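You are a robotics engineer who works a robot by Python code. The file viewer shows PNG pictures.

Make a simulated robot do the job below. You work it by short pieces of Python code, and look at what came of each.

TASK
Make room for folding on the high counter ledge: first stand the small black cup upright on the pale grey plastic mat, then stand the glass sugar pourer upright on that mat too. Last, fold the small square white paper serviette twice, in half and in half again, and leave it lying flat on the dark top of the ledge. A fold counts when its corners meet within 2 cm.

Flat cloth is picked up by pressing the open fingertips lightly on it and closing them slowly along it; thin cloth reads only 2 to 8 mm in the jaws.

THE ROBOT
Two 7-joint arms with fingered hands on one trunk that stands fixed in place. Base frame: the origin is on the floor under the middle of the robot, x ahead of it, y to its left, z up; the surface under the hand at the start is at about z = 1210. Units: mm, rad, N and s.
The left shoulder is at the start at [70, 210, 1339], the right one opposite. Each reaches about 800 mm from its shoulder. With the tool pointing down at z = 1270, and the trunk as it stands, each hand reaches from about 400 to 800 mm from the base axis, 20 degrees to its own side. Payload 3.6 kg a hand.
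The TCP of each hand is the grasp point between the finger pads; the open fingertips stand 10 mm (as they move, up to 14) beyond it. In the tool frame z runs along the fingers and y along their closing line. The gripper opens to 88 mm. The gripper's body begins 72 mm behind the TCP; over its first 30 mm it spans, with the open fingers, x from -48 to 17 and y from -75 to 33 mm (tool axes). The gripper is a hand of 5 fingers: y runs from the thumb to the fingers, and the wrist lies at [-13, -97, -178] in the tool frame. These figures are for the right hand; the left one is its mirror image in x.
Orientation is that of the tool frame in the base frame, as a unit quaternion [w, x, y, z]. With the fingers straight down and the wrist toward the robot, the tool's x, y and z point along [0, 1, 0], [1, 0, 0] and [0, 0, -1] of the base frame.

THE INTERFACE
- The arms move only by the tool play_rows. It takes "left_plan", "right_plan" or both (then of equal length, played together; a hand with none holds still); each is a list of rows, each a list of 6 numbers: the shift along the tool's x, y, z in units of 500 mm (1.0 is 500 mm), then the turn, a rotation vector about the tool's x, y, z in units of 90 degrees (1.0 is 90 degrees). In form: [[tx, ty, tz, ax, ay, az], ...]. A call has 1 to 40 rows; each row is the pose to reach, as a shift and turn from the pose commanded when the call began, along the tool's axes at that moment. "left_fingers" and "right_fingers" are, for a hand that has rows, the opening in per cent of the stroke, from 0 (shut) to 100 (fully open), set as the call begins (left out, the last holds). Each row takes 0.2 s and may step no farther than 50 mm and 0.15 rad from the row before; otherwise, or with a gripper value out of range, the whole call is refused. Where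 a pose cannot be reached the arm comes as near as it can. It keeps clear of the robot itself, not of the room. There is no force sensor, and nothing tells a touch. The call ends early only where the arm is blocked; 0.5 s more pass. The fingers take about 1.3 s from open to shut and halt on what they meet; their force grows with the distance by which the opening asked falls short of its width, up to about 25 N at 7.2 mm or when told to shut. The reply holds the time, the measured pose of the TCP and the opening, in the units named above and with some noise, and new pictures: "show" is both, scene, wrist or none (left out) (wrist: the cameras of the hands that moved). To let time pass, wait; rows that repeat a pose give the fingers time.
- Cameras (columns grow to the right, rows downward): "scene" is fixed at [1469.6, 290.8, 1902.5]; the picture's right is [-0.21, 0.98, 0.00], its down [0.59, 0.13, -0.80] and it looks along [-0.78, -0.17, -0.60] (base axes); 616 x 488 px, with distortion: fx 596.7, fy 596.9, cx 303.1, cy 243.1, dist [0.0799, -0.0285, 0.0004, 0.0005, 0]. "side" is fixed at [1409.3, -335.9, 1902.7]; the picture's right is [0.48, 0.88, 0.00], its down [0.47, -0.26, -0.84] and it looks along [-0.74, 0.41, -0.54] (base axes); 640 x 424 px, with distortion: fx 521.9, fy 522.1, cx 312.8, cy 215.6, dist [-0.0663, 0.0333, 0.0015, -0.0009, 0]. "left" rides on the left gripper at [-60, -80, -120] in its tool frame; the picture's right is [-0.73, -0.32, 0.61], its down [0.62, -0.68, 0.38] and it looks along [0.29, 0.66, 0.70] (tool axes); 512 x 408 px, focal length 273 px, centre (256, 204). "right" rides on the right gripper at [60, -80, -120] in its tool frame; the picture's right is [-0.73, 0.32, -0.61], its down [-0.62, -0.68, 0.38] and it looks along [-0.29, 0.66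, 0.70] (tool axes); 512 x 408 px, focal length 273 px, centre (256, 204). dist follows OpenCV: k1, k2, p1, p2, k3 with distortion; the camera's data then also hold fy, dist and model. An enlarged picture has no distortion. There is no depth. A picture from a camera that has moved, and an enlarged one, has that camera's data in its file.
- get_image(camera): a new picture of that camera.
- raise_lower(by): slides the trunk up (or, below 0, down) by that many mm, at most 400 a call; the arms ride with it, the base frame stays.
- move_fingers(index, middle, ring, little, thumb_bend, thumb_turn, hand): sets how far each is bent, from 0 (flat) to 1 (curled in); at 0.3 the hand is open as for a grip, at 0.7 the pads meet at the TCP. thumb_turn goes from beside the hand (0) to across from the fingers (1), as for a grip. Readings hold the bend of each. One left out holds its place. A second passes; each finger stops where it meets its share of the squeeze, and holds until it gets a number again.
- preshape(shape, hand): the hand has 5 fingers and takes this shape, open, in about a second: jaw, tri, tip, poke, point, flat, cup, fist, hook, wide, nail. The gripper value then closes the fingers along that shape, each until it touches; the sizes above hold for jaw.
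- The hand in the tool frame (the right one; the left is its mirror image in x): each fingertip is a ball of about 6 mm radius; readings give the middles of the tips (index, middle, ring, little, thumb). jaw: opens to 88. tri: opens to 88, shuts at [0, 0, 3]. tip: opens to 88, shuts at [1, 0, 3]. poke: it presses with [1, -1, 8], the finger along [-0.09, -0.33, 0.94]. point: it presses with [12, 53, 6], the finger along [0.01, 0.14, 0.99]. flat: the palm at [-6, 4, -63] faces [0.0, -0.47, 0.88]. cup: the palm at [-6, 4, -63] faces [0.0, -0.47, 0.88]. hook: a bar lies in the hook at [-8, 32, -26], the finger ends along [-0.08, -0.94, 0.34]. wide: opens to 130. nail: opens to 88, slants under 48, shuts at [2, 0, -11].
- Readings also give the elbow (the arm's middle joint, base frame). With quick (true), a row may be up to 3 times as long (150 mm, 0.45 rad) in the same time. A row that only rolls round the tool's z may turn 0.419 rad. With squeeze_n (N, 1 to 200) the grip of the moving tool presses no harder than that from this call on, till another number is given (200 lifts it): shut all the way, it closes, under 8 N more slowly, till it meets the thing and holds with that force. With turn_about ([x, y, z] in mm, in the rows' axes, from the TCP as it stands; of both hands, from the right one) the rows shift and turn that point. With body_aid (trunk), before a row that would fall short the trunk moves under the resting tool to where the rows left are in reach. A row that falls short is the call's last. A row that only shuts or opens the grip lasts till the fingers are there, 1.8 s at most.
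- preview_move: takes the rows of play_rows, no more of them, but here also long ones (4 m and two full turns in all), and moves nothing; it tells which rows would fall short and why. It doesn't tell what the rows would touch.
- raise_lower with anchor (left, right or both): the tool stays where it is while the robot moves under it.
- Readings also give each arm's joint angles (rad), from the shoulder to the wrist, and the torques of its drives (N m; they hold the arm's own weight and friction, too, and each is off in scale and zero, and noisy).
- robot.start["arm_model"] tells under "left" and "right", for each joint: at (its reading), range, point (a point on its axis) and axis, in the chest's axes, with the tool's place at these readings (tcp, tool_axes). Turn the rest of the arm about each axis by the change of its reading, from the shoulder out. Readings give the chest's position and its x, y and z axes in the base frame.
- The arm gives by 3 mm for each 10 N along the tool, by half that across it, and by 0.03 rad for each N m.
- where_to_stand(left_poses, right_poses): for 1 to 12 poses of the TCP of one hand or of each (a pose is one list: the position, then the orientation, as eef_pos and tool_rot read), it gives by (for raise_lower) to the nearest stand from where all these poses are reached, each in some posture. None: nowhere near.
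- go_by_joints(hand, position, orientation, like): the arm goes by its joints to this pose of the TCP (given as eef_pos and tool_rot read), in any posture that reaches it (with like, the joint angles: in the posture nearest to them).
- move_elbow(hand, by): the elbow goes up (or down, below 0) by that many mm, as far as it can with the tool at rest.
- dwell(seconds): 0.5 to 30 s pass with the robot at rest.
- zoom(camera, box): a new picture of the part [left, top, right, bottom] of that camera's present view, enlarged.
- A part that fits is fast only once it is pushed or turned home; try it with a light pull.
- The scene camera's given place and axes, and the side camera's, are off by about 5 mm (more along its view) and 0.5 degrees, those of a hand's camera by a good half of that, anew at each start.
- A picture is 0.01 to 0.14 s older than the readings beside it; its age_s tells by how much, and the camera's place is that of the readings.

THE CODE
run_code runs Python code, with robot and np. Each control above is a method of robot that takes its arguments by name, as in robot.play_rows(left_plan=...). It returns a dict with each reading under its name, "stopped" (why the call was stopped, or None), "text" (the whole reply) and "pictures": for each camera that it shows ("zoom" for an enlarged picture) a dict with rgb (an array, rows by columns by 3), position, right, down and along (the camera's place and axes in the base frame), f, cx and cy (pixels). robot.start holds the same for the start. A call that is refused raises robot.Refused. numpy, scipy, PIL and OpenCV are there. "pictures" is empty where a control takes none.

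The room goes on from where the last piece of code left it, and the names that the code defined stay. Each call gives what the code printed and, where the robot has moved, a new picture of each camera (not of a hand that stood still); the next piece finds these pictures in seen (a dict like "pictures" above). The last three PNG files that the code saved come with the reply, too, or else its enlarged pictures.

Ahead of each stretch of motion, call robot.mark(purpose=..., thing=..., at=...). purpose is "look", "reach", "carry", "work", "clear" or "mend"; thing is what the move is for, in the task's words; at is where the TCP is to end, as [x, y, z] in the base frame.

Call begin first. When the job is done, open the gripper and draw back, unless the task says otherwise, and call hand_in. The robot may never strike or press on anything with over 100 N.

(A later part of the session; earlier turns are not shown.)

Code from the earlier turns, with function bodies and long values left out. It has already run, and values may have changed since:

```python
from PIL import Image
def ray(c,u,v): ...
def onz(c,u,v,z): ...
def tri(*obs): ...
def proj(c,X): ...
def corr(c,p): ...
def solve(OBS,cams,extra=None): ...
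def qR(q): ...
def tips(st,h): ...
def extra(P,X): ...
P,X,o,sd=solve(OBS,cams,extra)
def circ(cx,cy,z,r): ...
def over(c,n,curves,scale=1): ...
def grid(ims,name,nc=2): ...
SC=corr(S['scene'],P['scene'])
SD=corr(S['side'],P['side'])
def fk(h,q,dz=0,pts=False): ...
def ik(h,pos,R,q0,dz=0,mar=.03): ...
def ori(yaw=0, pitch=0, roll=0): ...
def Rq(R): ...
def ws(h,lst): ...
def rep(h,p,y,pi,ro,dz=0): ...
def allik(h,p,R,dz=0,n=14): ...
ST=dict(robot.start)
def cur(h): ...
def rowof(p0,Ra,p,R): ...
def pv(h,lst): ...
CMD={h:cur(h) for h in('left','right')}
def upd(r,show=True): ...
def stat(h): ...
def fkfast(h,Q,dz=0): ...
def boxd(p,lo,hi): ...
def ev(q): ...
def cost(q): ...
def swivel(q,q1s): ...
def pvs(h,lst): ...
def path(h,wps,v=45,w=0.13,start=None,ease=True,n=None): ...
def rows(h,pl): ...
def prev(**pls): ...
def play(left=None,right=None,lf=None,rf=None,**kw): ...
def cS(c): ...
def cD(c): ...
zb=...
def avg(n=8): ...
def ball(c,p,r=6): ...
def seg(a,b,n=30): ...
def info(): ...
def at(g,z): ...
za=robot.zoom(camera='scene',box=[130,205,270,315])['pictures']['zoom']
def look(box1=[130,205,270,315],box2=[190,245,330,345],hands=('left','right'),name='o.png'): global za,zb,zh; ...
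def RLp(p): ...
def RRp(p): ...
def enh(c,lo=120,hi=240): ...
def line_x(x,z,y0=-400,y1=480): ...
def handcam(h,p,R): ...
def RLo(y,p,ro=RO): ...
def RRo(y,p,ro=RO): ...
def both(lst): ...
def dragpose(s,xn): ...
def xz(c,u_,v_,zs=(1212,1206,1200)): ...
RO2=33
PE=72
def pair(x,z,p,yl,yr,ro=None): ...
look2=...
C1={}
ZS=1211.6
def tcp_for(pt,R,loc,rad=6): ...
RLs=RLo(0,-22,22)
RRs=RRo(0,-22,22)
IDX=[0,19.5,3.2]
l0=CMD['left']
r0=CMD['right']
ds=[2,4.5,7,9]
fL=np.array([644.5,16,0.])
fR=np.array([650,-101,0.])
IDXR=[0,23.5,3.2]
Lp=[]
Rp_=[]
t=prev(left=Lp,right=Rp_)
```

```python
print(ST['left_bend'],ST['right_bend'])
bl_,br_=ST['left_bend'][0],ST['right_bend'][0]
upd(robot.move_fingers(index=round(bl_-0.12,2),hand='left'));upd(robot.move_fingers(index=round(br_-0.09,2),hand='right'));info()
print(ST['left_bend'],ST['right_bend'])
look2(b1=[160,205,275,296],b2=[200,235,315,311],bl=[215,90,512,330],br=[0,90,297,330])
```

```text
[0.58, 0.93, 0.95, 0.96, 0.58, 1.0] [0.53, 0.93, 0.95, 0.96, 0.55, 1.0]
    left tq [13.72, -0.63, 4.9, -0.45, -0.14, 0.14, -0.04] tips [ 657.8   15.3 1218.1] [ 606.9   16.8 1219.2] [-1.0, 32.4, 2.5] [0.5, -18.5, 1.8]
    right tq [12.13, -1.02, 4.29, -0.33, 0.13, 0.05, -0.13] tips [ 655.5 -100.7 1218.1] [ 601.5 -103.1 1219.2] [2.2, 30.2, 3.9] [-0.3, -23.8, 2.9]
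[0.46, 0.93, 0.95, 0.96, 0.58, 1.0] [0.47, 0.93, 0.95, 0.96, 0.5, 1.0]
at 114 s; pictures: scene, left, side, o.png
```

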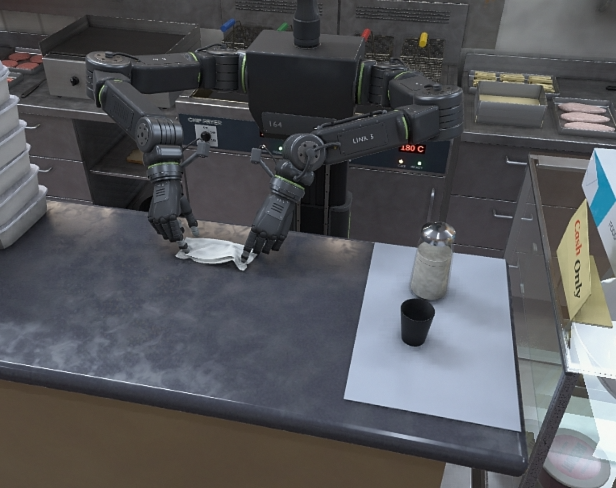

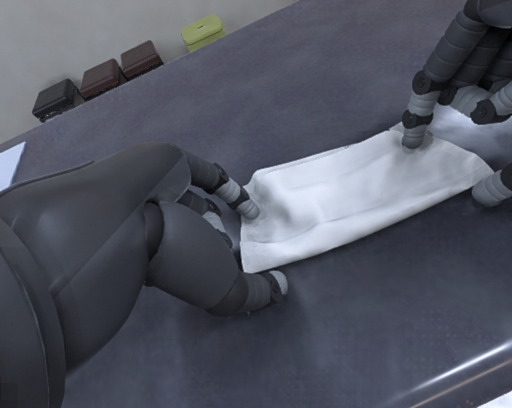

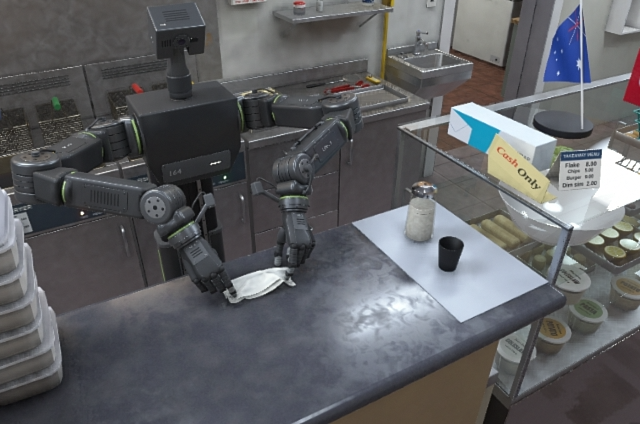

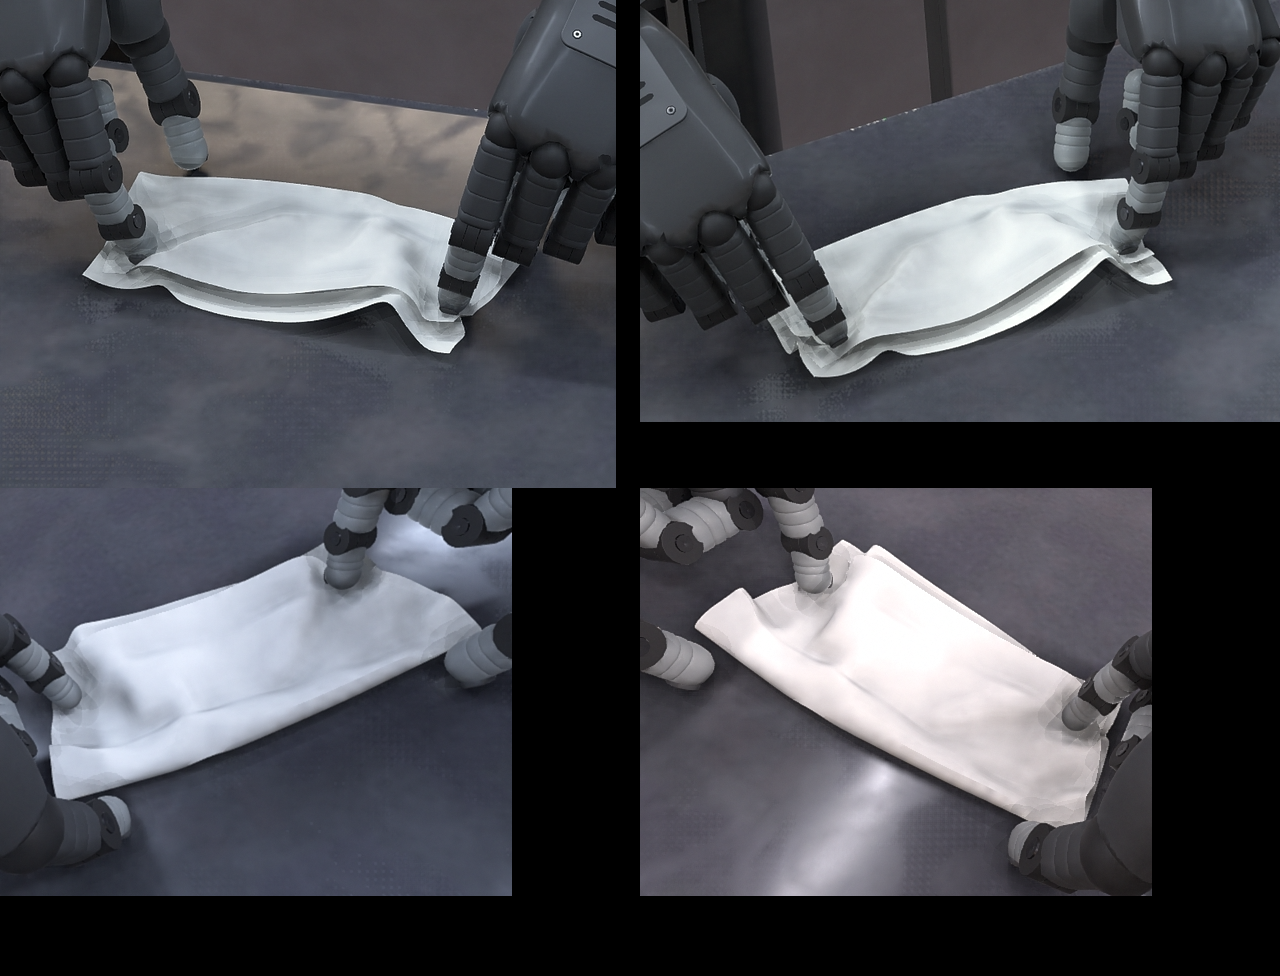

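```python
robot.mark(purpose='mend',thing='white paper serviette',at=(CMD['left'][0]+[0,11,1.5]).tolist())
l0=CMD['left'];r0=CMD['right']
Lp=[(l0[0]+[0,d,h_],l0[1]) for d,h_ in((0,1.2),(3,1.6),(7,1.6),(11,1.6),(11,1.6))]
Rp_=[(r0[0]+[0,-d,h_],r0[1]) for d,h_ in((0,1.8),(1,2.4),(2,2.4),(3,2.4),(3,2.4))]
r=play(left=Lp,right=Rp_);info()
l0=CMD['left'];r0=CMD['right']
Lp=[(l0[0]+[0,d,h_],l0[1]) for d,h_ in((0,8),(3,24),(10,42),(14,50))]
Rp_=[(r0[0]+[0,-d,h_],r0[1]) for d,h_ in((0,8),(3,24),(10,42),(14,50))]
r=play(left=Lp,right=Rp_)
look2(b1=[160,205,275,296],b2=[200,235,315,311],bl=[215,120,512,360],br=[0,120,297,360])
```

```text
left [ 625.    29.3 1220.4] err [-0.1  1.1 -1. ] ang 0.47 w 37.6 q [1.82, 0.51, -1.78, 1.54, 1.36, -0.89, 1.3] elb [342.4, 334.6, 1401.7] t 115.0
right [ 624.5 -105.1 1222.1] err [-2.1  0.1  1. ] ang 0.27 w 43.9 q [1.83, 0.7, -1.79, 1.59, -1.71, 0.87, -2.01] elb [318.4, -388.9, 1394.8] t 115.0
    left tq [14.84, -0.45, 5.84, -0.51, -0.22, 0.31, -0.05] tips [ 656.8   24.2 1218.6] [ 604.9   27.7 1219. ] [-4.5, 31.8, 3.0] [-0.7, -20.1, 2.3]
    right tq [13.73, -1.69, 5.88, -1.06, -0.31, -0.39, -0.03] tips [ 657.7  -98.7 1220.9] [ 599.  -103.6 1220.2] [5.9, 33.2, 2.8] [0.3, -25.4, 2.9]
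left [ 625.6   42.5 1270.1] err [ 0.5  0.3 -1.3] ang 0.47 w 37.7 q [1.9, 0.54, -1.75, 1.51, 1.47, -0.95, 1.21] elb [334.5, 341.5, 1424.1] t 116.4
right [ 624.7 -121.9 1272.1] err [-1.9 -2.7  1. ] ang 0.32 w 43.9 q [1.9, 0.72, -1.75, 1.56, -1.6, 0.95, -2.1] elb [308.6, -392.1, 1415.9] t 116.4
at 116 s; pictures: scene, right, left, side, o.png
```

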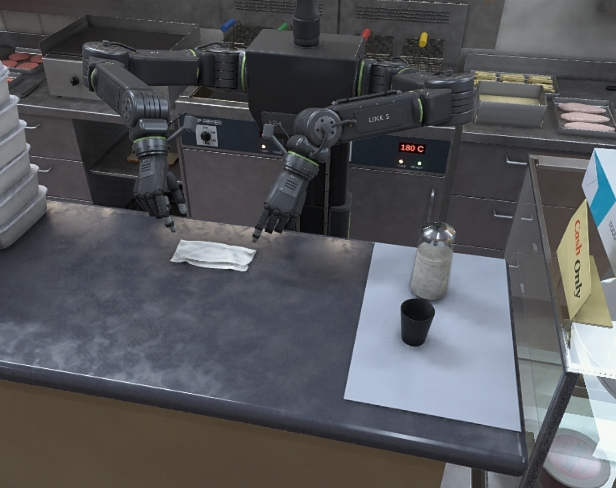

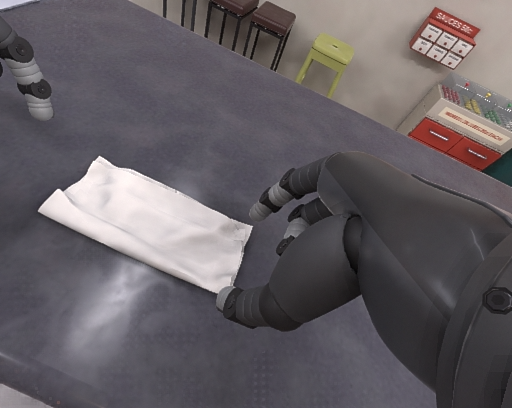

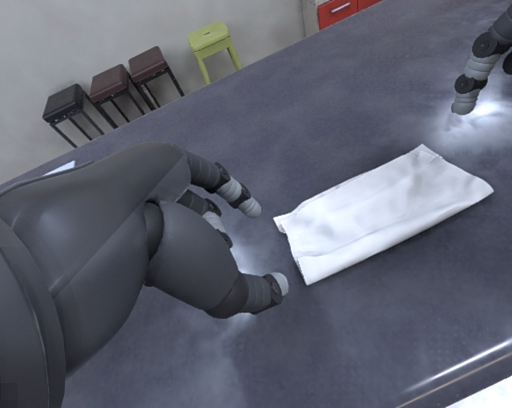

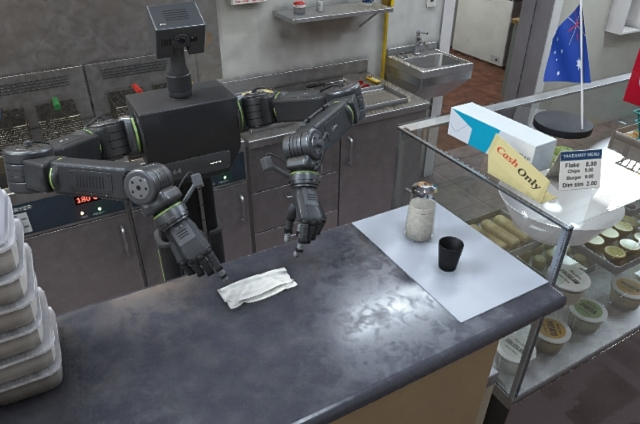

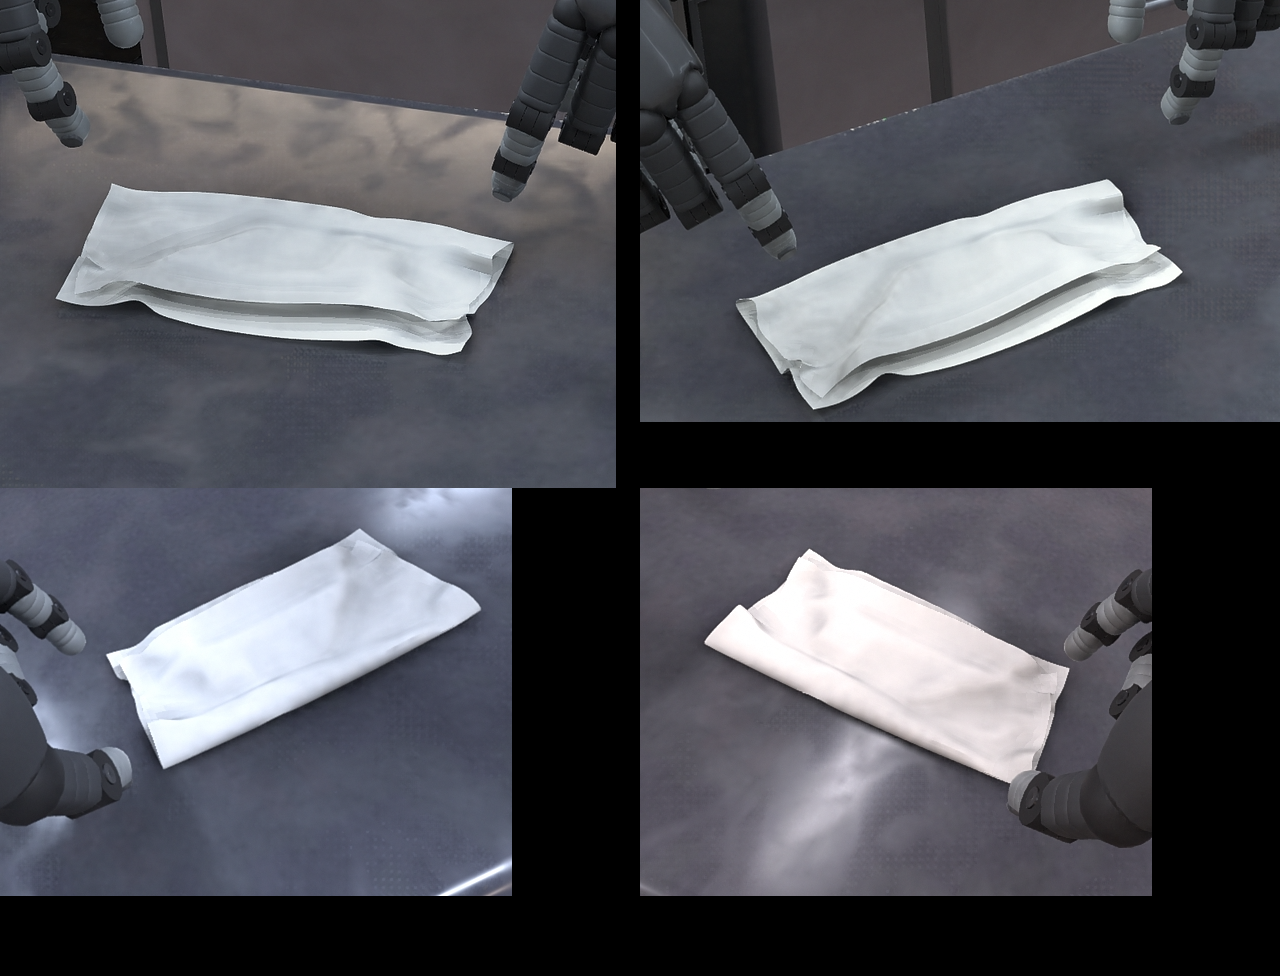

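```python
def Zm(cam,box):return robot.zoom(camera=cam,box=box)['pictures']['zoom']
def zoomat(cam,X_,half):
    c={'scene':SC,'side':SD}.get(cam) or robot.get_image(camera=cam)['pictures'][cam]
    u_,v_=proj(c,X_)[0];H_,W_=c['rgb'].shape[:2];hv=half*H_/W_
    u_=min(max(u_,half),W_-half);v_=min(max(v_,hv),H_-hv)
    z=Zm(cam,[int(u_-half),int(v_-hv),int(u_+half),int(v_+hv)])
    return corr(z,P[cam]) if cam in('scene','side') else z
eL=np.array([655,20,1220.]);eR=np.array([650,-120,1220.])
V=[zoomat('scene',eL,26),zoomat('side',eL,26),zoomat('scene',eR,26),zoomat('side',eR,26),zoomat('left',eL,60),zoomat('right',eR,60)]
grid([Image.fromarray(c['rgb']) for c in V],'o.png')
```

```text
at 116 s; pictures: o.png
```

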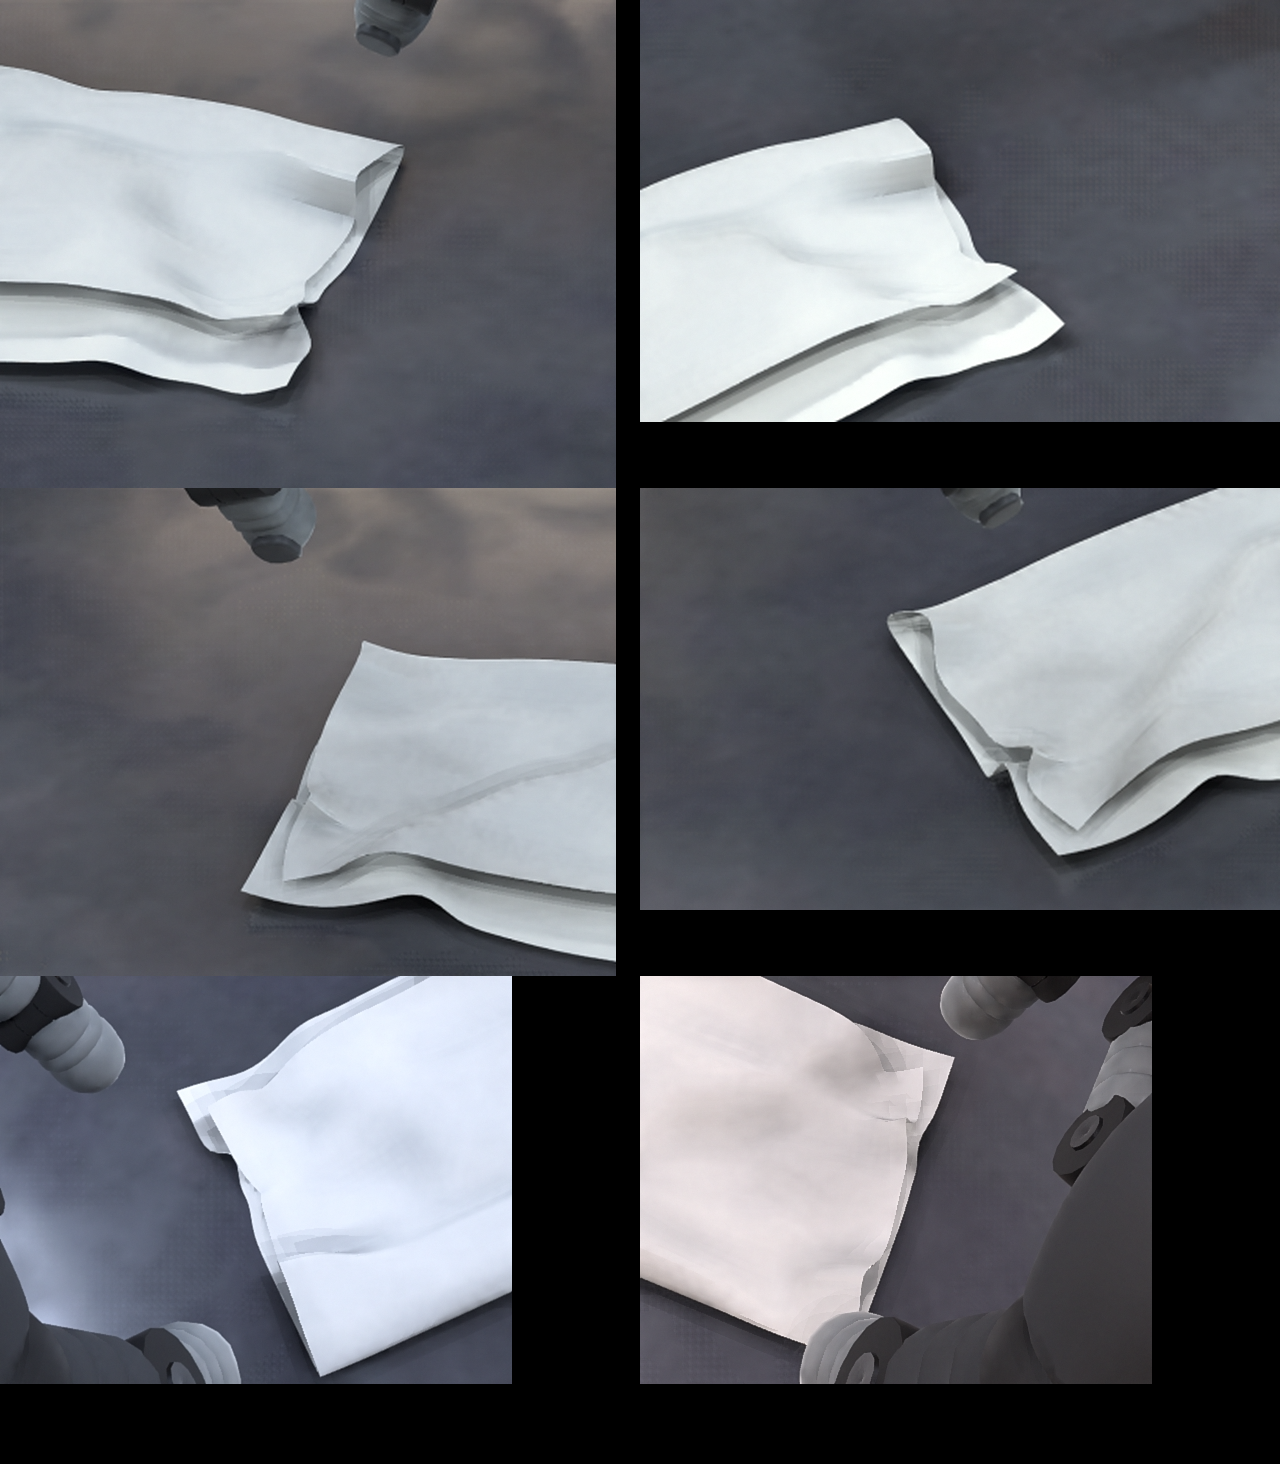

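```python
pts={'botL':[(V[0],287,385),(V[1],424,324),(V[4],177,115)],
'topL':[(V[0],298,313),(V[1],377,271),(V[4],208,130)],
'foldL':[(V[0],404,146),(V[1],258,118),(V[4],321,400)],
'botR':[(V[2],241,402),(V[3],419,367),(V[5],314,81)],
'topR':[(V[2],283,393),(V[3],438,342),(V[5],283,91)],
'foldR':[(V[2],363,153),(V[3],258,123)]}
for k,o_ in pts.items():
    C1[k]=tri(*o_[:2])[0];print(k,tri(*o_[:2]),tri(*o_))
print(np.linalg.norm(C1['botL']-C1['topL']),np.linalg.norm(C1['botR']-C1['topR']))
cen=np.mean(list(C1[k] for k in('botL','botR','foldL','foldR')),0);print(cen)
for h,y0,y1,ro in(('right',90,0,0),('right',90,0,-20),('right',-90,0,20),('left',-90,0,20),('left',90,0,-30),('left',-90,0,0)):
    print(h,y0,ro,prev(**{h:[([640,-50,1290],ori(y0/2,0,ro)),([645,-45,1250],ori(y0,0,ro)),([645,-45,1222],ori(y0,0,ro)),([635,-45,1222],ori((y0+y1)/2,0,ro)),([590,-45,1222],ori(y1,0,ro))]})[:200])
```

```text
botL (array([ 682.8,   24.5, 1216.6]), [0.1, 0.1]) (array([ 683.3,   24.8, 1217. ]), [0.1, 0.5, 0.5])
topL (array([ 669.9,   22.5, 1219.5]), [0.4, 0.4]) (array([ 672.8,   22.1, 1222. ]), [1.5, 0.9, 0.9])
foldL (array([ 620. ,   25.1, 1215.1]), [0.0, 0.0]) (array([ 619.7,   25.2, 1214.9]), [0.1, 0.1, 0.1])
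botR (array([ 685.8, -118.6, 1216.6]), [0.1, 0.1]) (array([ 684.1, -119.3, 1215. ]), [0.2, 1.2, 1.0])
topR (array([ 681. , -113.6, 1215.5]), [0.1, 0.1]) (array([ 679.3, -114.4, 1214.1]), [0.1, 1.2, 1.1])
foldR (array([ 624.2, -121.9, 1220.4]), [0.0, 0.0]) (array([ 624.2, -121.9, 1220.4]), [0.0, 0.0])
13.466632426858917 6.9944682454394
[ 653.2  -47.7 1217.1]
right 90 0 right hand would fall short: row 1, 2, 3, 4 (row 1: joint 7 at its end (1 is at the shoulder); short by 9.0 mm and 0.105 rad; another posture of the arm reaches the last pose; with body_aid the robot 
right 90 -20 right hand would fall short: row 2, 3, 4 (row 2: joint 7 at its end (1 is at the shoulder); short by 39.0 mm and 0.785 rad; another posture of the arm reaches the last pose; with body_aid the robot lo
right -90 20 right hand would fall short: row 2, 3, 4 (row 2: the arm would meet the other arm; short by 31.0 mm and 0.611 rad; another posture of the arm reaches the last pose; with body_aid the robot looks for a
left -90 20 every row is in reach
left 90 -30 left hand would fall short: row 2, 3, 4 (row 2: the arm would meet the other arm; short by 31.0 mm and 0.611 rad; another posture of the arm reaches the last pose; with body_aid the robot looks for a 
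left -90 0 left hand would fall short: row 2, 3 (row 2: joint 6 at its end (1 is at the shoulder); short by 6.0 mm and 0.122 rad; another posture of the arm reaches the last pose; with body_aid the robot looks f
at 116 s; pictures: scene, side
```

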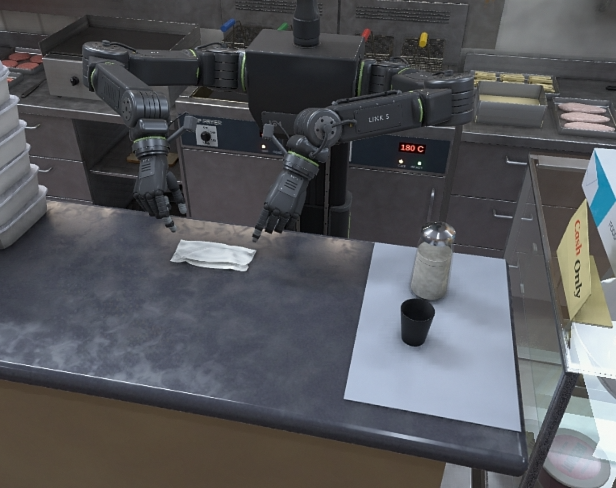

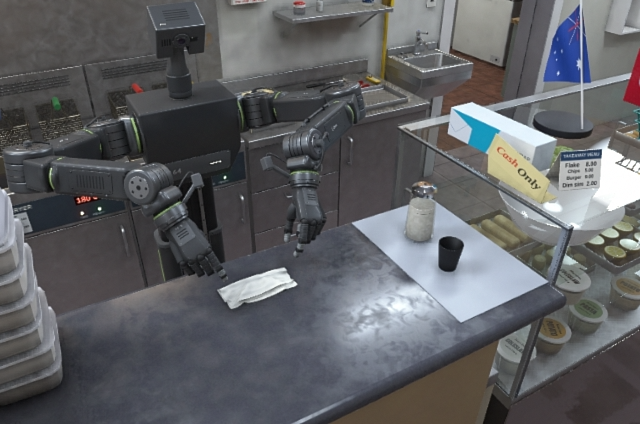

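```python
Y0=-88.6;a0=np.radians(Y0);d0=np.array([np.cos(a0),np.sin(a0),0])
endL=(C1['botL']+C1['foldL'])/2+[-2,0,0];print(endL)
sp0=endL+d0*88   # TCP: thumb 48 mm, index 128 mm from the left end
def spinpose(pt,yaw,ro,h_):
    R_=ori(yaw,-.3,ro);return tcp_for(at(pt,ZS+h_),R_,[0,0,3]),R_
robot.mark(purpose='reach',thing='white paper serviette',at=spinpose(sp0,Y0,20,1)[0].tolist())
Lp=path('left',[([635,0,1278],ori(-40,0,0)),spinpose(sp0,Y0,20,35)],v=30,w=.14)
Rp_=path('right',[([610,-200,1295],RRo(0,0,25)),([595,-235,1300],RRo(0,0,30))],v=30,n=len(Lp)-4)
Rp_+=[Rp_[-1]]*4
for h_ in(20,10,4,1.2):
    Lp.append(spinpose(sp0,Y0,20,h_));Rp_.append(Rp_[-1])
t=prev(left=Lp,right=Rp_);print(len(Lp),t)
if t.startswith('every'):
    r=play(left=Lp,right=Rp_,lf=76,rf=30);info()
    look([150,195,290,306],[180,225,320,318],hands=('left','right'))
```

```text
[ 649.4   24.8 1215.8]
19 every row is in reach
left [ 649.9  -62.9 1222.3] err [-0.6  0.3  0.7] ang 0.25 w 68.1 q [1.63, 0.14, -1.47, 0.96, 1.79, -1.01, -0.9] elb [376.0, 225.9, 1361.8] t 121.1
right [ 593.  -237.  1301.1] err [-2.  -2.   1.1] ang 0.16 w 25.9 q [1.92, 1.07, -1.7, 1.63, -1.38, 0.93, -2.4] elb [233.3, -463.5, 1394.4] t 121.1
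    left tq [17.14, -0.61, 4.9, 0.3, 0.14, 0.4, 0.03] tips [ 652.3 -101.9 1217.9] [ 649.3  -22.  1220.6] [0.0, 39.1, 4.3] [-0.3, -40.9, 2.0]
    right tq [11.24, -3.65, 6.21, -1.01, -0.1, -0.58, 0.01] tips [ 611.8 -235.5 1298.7] [ 573.3 -235.4 1299.2] [0.1, 18.8, 2.9] [0.5, -19.7, 2.4]
at 121 s; pictures: scene, right, left, side, o.png
```

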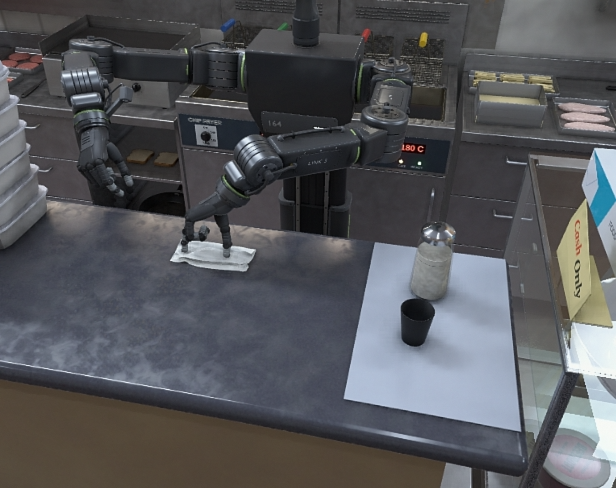

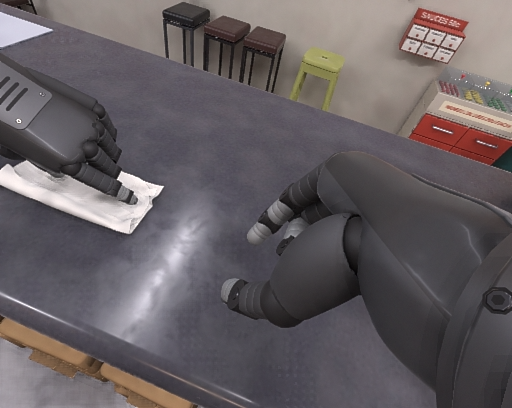

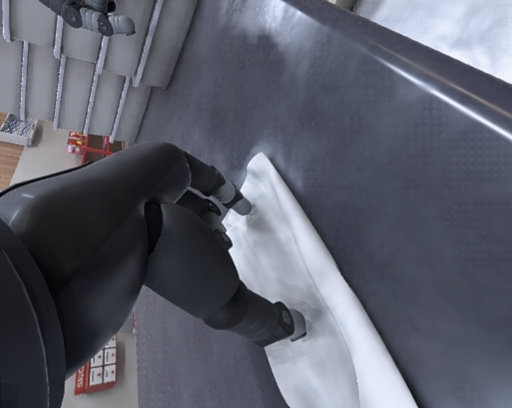

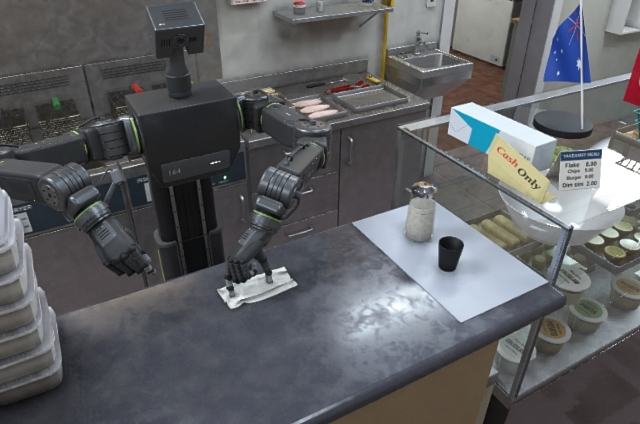

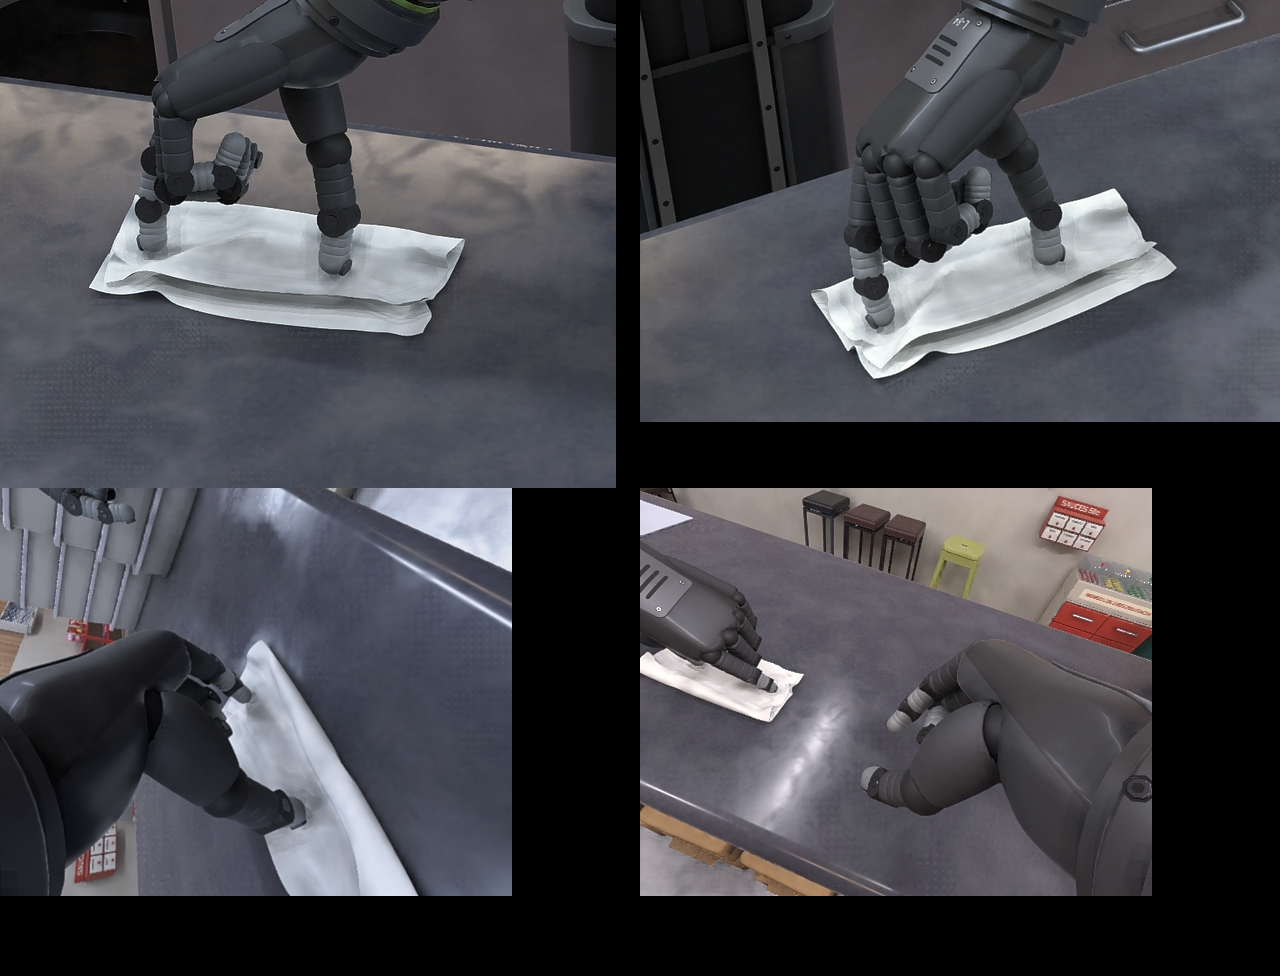

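```python
def spinpose(pt,yaw,ro,h_,pi=0.1):
    R_=ori(yaw,pi,ro);return tcp_for(at(pt,ZS+h_),R_,[0,0,3]),R_
sp1=np.array([615,-40,0.])
ss=np.cumsum([.5]+[1]*15+[.6]);ss/=ss[-1]
Lp=[spinpose(sp0+(sp1-sp0)*s**1.3,Y0*(1-s),20-30*s,0.9) for s in ss]
t=prev(left=Lp);print(len(Lp),t)
if t.startswith('every'):
    robot.mark(purpose='work',thing='white paper serviette',at=[592,-40,1221])
    r=play(left=Lp);info()
    look([150,185,290,296],[170,225,310,318],hands=('left','right'))
```

```text
17 every row is in reach
left [ 615.5  -38.9 1222. ] err [0.5 0.6 0.5] ang 0.08 w 68.1 q [1.89, 0.23, -1.84, 1.41, 1.32, -1.06, 1.37] elb [361.9, 251.8, 1425.8] t 125.1
    left tq [15.8, -0.21, 5.26, -1.25, -0.41, 0.09, 0.05] tips [ 654.6  -39.7 1217.8] [ 574.6  -39.5 1220. ] [0.0, 39.1, 4.3] [-0.3, -40.9, 2.0]
    right tq [10.77, -2.78, 5.6, -0.85, -0.1, -0.54, -0.04] tips [ 613.  -236.4 1297. ] [ 574.5 -236.3 1297.5] [0.1, 18.8, 2.9] [0.5, -19.7, 2.4]
at 125 s; pictures: scene, left, side, o.png
```

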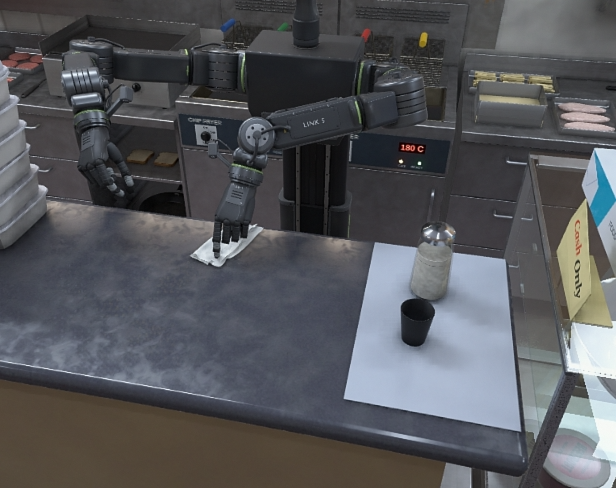

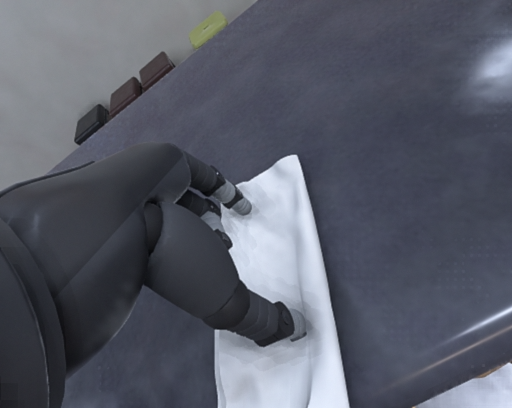

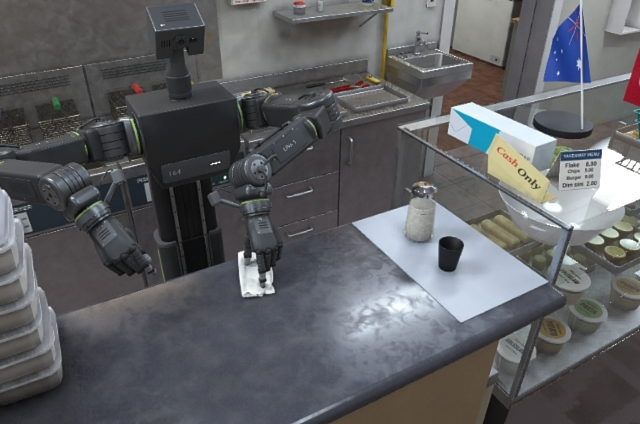

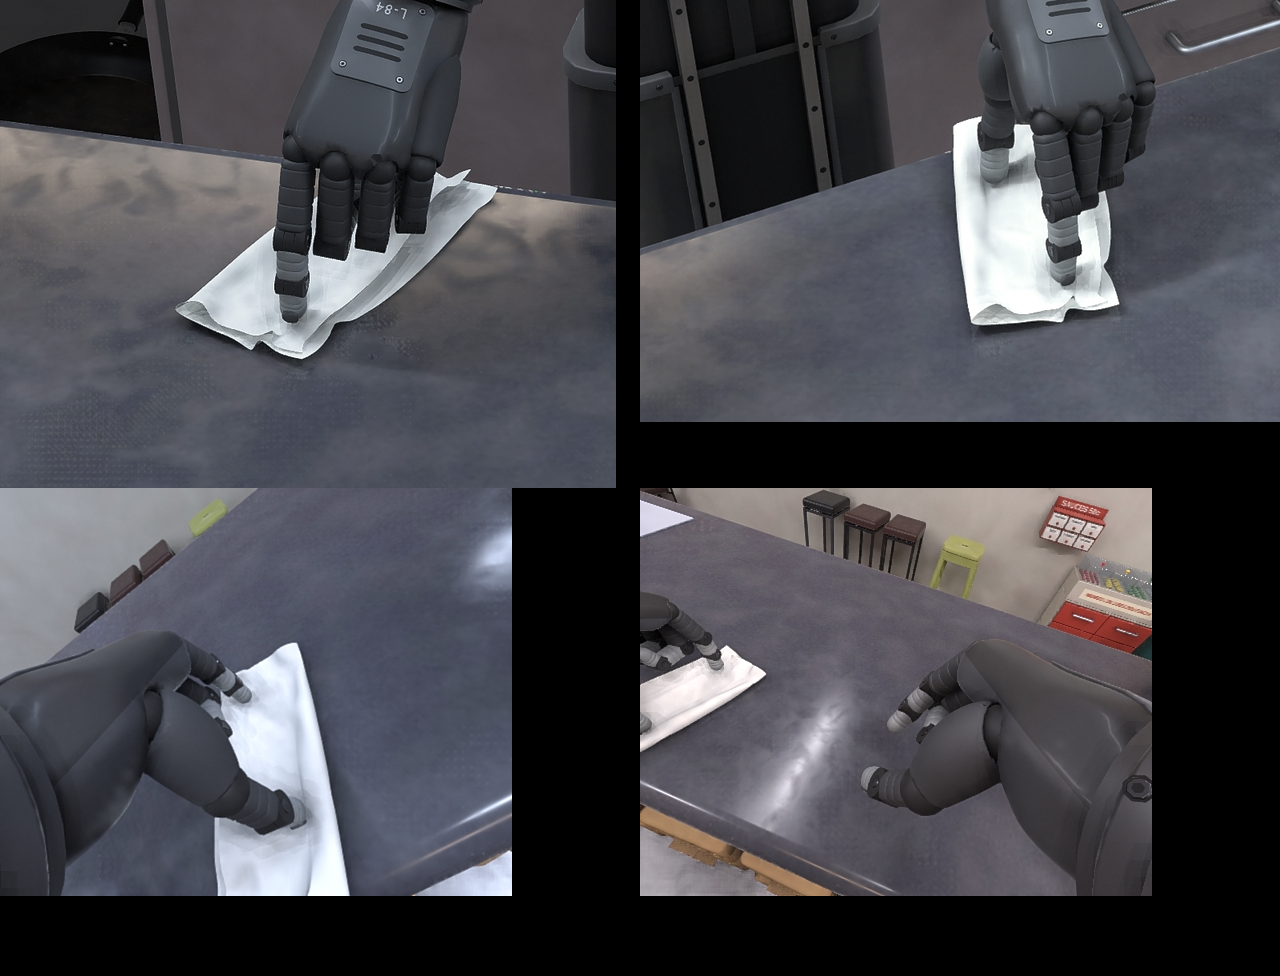

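```python
a_,b_=cS(za),cD(zb)
fF=tri((a_,176,307),(b_,333,322));fO=tri((a_,302,357),(b_,478,305));print(fF,fO)
nO=onz(a_,497,186,1216);nF=onz(b_,314,123,1216);print(nO,nF,onz(a_,470,169,1221))
for p,q in((nF,fF[0]),(nO,fO[0])):print(np.degrees(np.arctan2(q[1]-p[1],q[0]-p[0])),np.linalg.norm(q-p))
```

```text
(array([ 667.3,  -87.2, 1220.7]), [0.4, 0.4]) (array([ 683.8,  -26.5, 1217.4]), [0.5, 0.5])
[ 546.4   19.3 1216. ] [ 525.7  -39.3 1216. ] [ 543.     5.9 1221. ]
-18.67643416524438 149.52852277239398
-18.422473123505153 144.8769013335937
at 125 s; pictures: none, as the robot has not moved
```

```python
sp2=np.array([589,-42,0.])
ss=np.cumsum([.5]+[1]*6+[.6]);ss/=ss[-1]
Lp=[spinpose(sp1,0,-10,0.3,0.7)]+[spinpose(sp1+(sp2-sp1)*s,20*s,-10-5*s,0.3,0.7) for s in ss]
t=prev(left=Lp);print(len(Lp),t)
if t.startswith('every'):
    r=play(left=Lp);info()
    look([150,185,290,296],[170,225,310,318],hands=('left','right'))
```

```text
9 every row is in reach
left [ 588.   -41.1 1220.6] err [-0.7  0.2 -0.2] ang 0.21 w 68.1 q [1.94, 0.22, -1.87, 1.57, 1.22, -1.23, 1.9] elb [357.4, 243.6, 1438.0] t 127.3
    left tq [14.87, 0.93, 5.03, -1.49, -0.48, -0.11, 0.08] tips [ 625.2  -28.9 1216.9] [ 549.8  -55.7 1218.3] [0.0, 39.1, 4.3] [-0.3, -40.9, 2.0]
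    right tq [11.41, -3.18, 6.19, -0.67, -0.13, -0.55, -0.03] tips [ 612.8 -236.5 1297. ] [ 574.3 -236.4 1297.5] [0.1, 18.8, 2.9] [0.5, -19.7, 2.4]
at 127 s; pictures: scene, left, side, o.png
```

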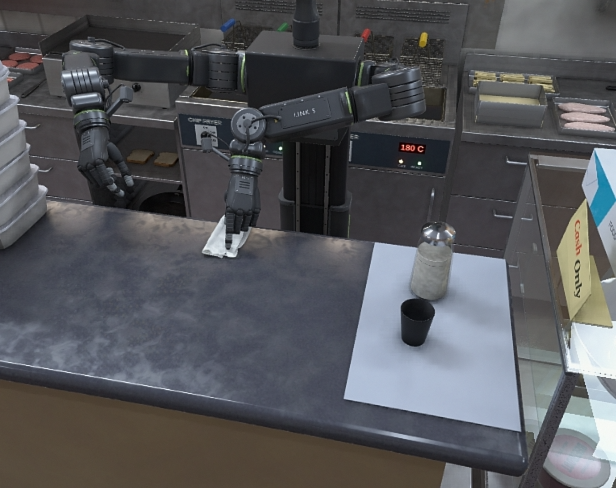

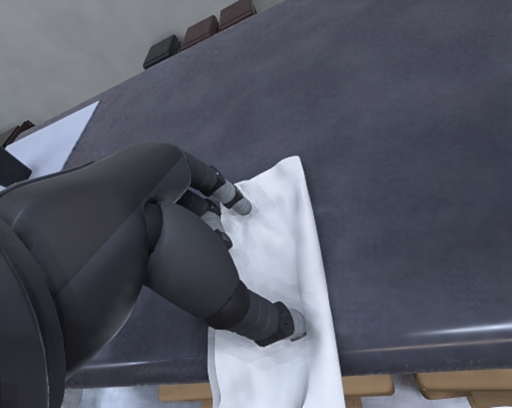

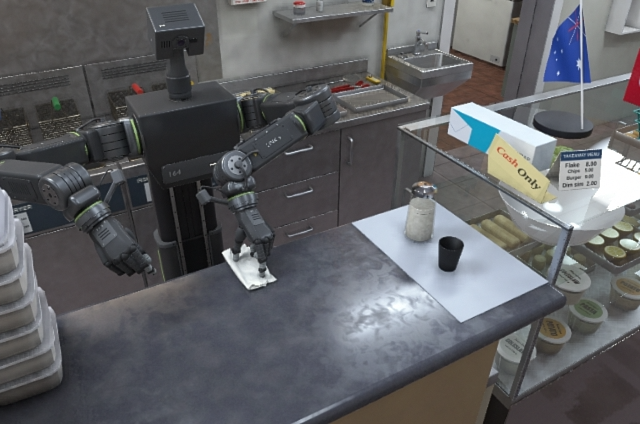

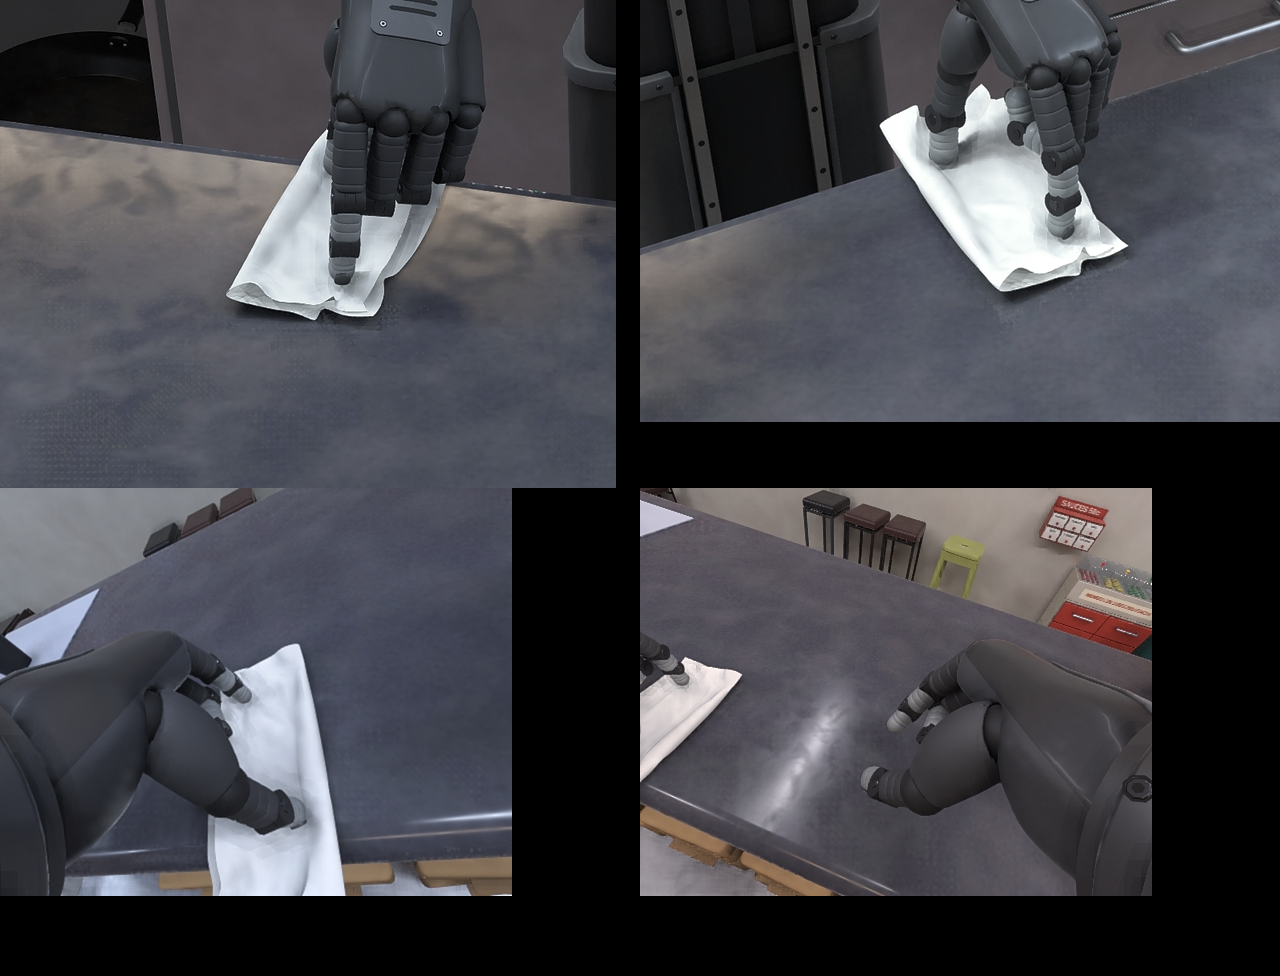

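```python
a_,b_=cS(za),cD(zb)
print(tri((a_,226,294),(b_,360,290)),tri((a_,374,316),(b_,488,246)),onz(b_,240,125,1215),onz(b_,341,85,1220))
l0=CMD['left'];ys=-42
W=[(l0[0]+[0,0,24],ori(17,3,-17)),([545,ys,1265],RLo(6,28,28)),([492,ys,1252],RLo(0,58,RO2)),([484,ys,1216],RLo(0,PE,RO2))]
Lp=path('left',W,v=35)
F_=[([515,ys,1217],RLo(0,PE,RO2)),([535,ys,1262],RLo(0,42,RO2)),([590,ys,1272],RLo(0,0,RO2)),([640,ys,1238],RLo(0,-24,RO2))]
t=prev(left=Lp+F_);print(len(Lp),t);print(np.array([p for p,_ in Lp]))
if t.startswith('every'):
    robot.mark(purpose='reach',thing='white paper serviette',at=[515,ys,1217])
    r=play(left=Lp[:3])
    upd(robot.preshape(shape='tri',hand='left'))
    r=play(left=Lp[3:],lf=50);info()
    V=[zoomat('scene',[575,-42,1220],50),zoomat('side',[575,-42,1220],50),robot.get_image(camera='left')['pictures']['left'],robot.get_image(camera='right')['pictures']['right']]
    grid([Image.fromarray(c['rgb']) for c in V],'o.png')
```

```text
(array([ 655. ,  -69.4, 1221.6]), [0.2, 0.2]) (array([ 650.7,   -5.9, 1217.5]), [0.0, 0.0]) [ 508.8  -70.8 1215. ] [ 508.3  -17.8 1220. ]
13 every row is in reach
[[ 588.7  -41.3 1240.7]
 [ 585.4  -41.4 1252.7]
 [ 575.9  -41.6 1259. ]
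 [ 563.7  -41.8 1262.9]
 [ 551.   -42.  1264.8]
 [ 539.2  -42.  1264.8]
 [ 526.1  -42.  1263.5]
 [ 512.7  -42.  1260.9]
 [ 500.7  -42.  1257.1]
 [ 492.1  -42.  1252.1]
 [ 487.   -42.  1238.1]
 [ 484.6  -42.  1222.8]
 [ 484.   -42.  1216. ]]
left [ 577.6  -41.3 1261. ] err [1.7 0.3 2. ] ang 0.35 w 68.1 q [1.99, 0.35, -1.87, 1.81, 0.96, -1.11, 2.0] elb [342.9, 285.3, 1453.6] t 128.4
left [ 483.1  -43.  1216.2] err [-0.9 -1.   0.2] ang 0.14 w 43.3 q [1.34, 0.53, -1.96, 2.17, -0.92, -1.4, 2.14] elb [337.5, 343.7, 1263.7] t 132.3
    left tq [11.86, -0.45, 4.95, 2.29, -0.61, -0.33, 0.01] tips [ 491.1  -51.2 1242.7] [ 476.1  -44.8 1189.3] [-7.2, 27.7, 3.9] [-0.6, -27.7, 2.4]
    right tq [11.09, -3.01, 5.86, -0.68, -0.06, -0.53, 0.0] tips [ 613.  -236.  1297.4] [ 574.5 -235.9 1297.9] [0.1, 18.8, 2.9] [0.5, -19.7, 2.4]
at 132 s; pictures: scene, left, side, o.png
```

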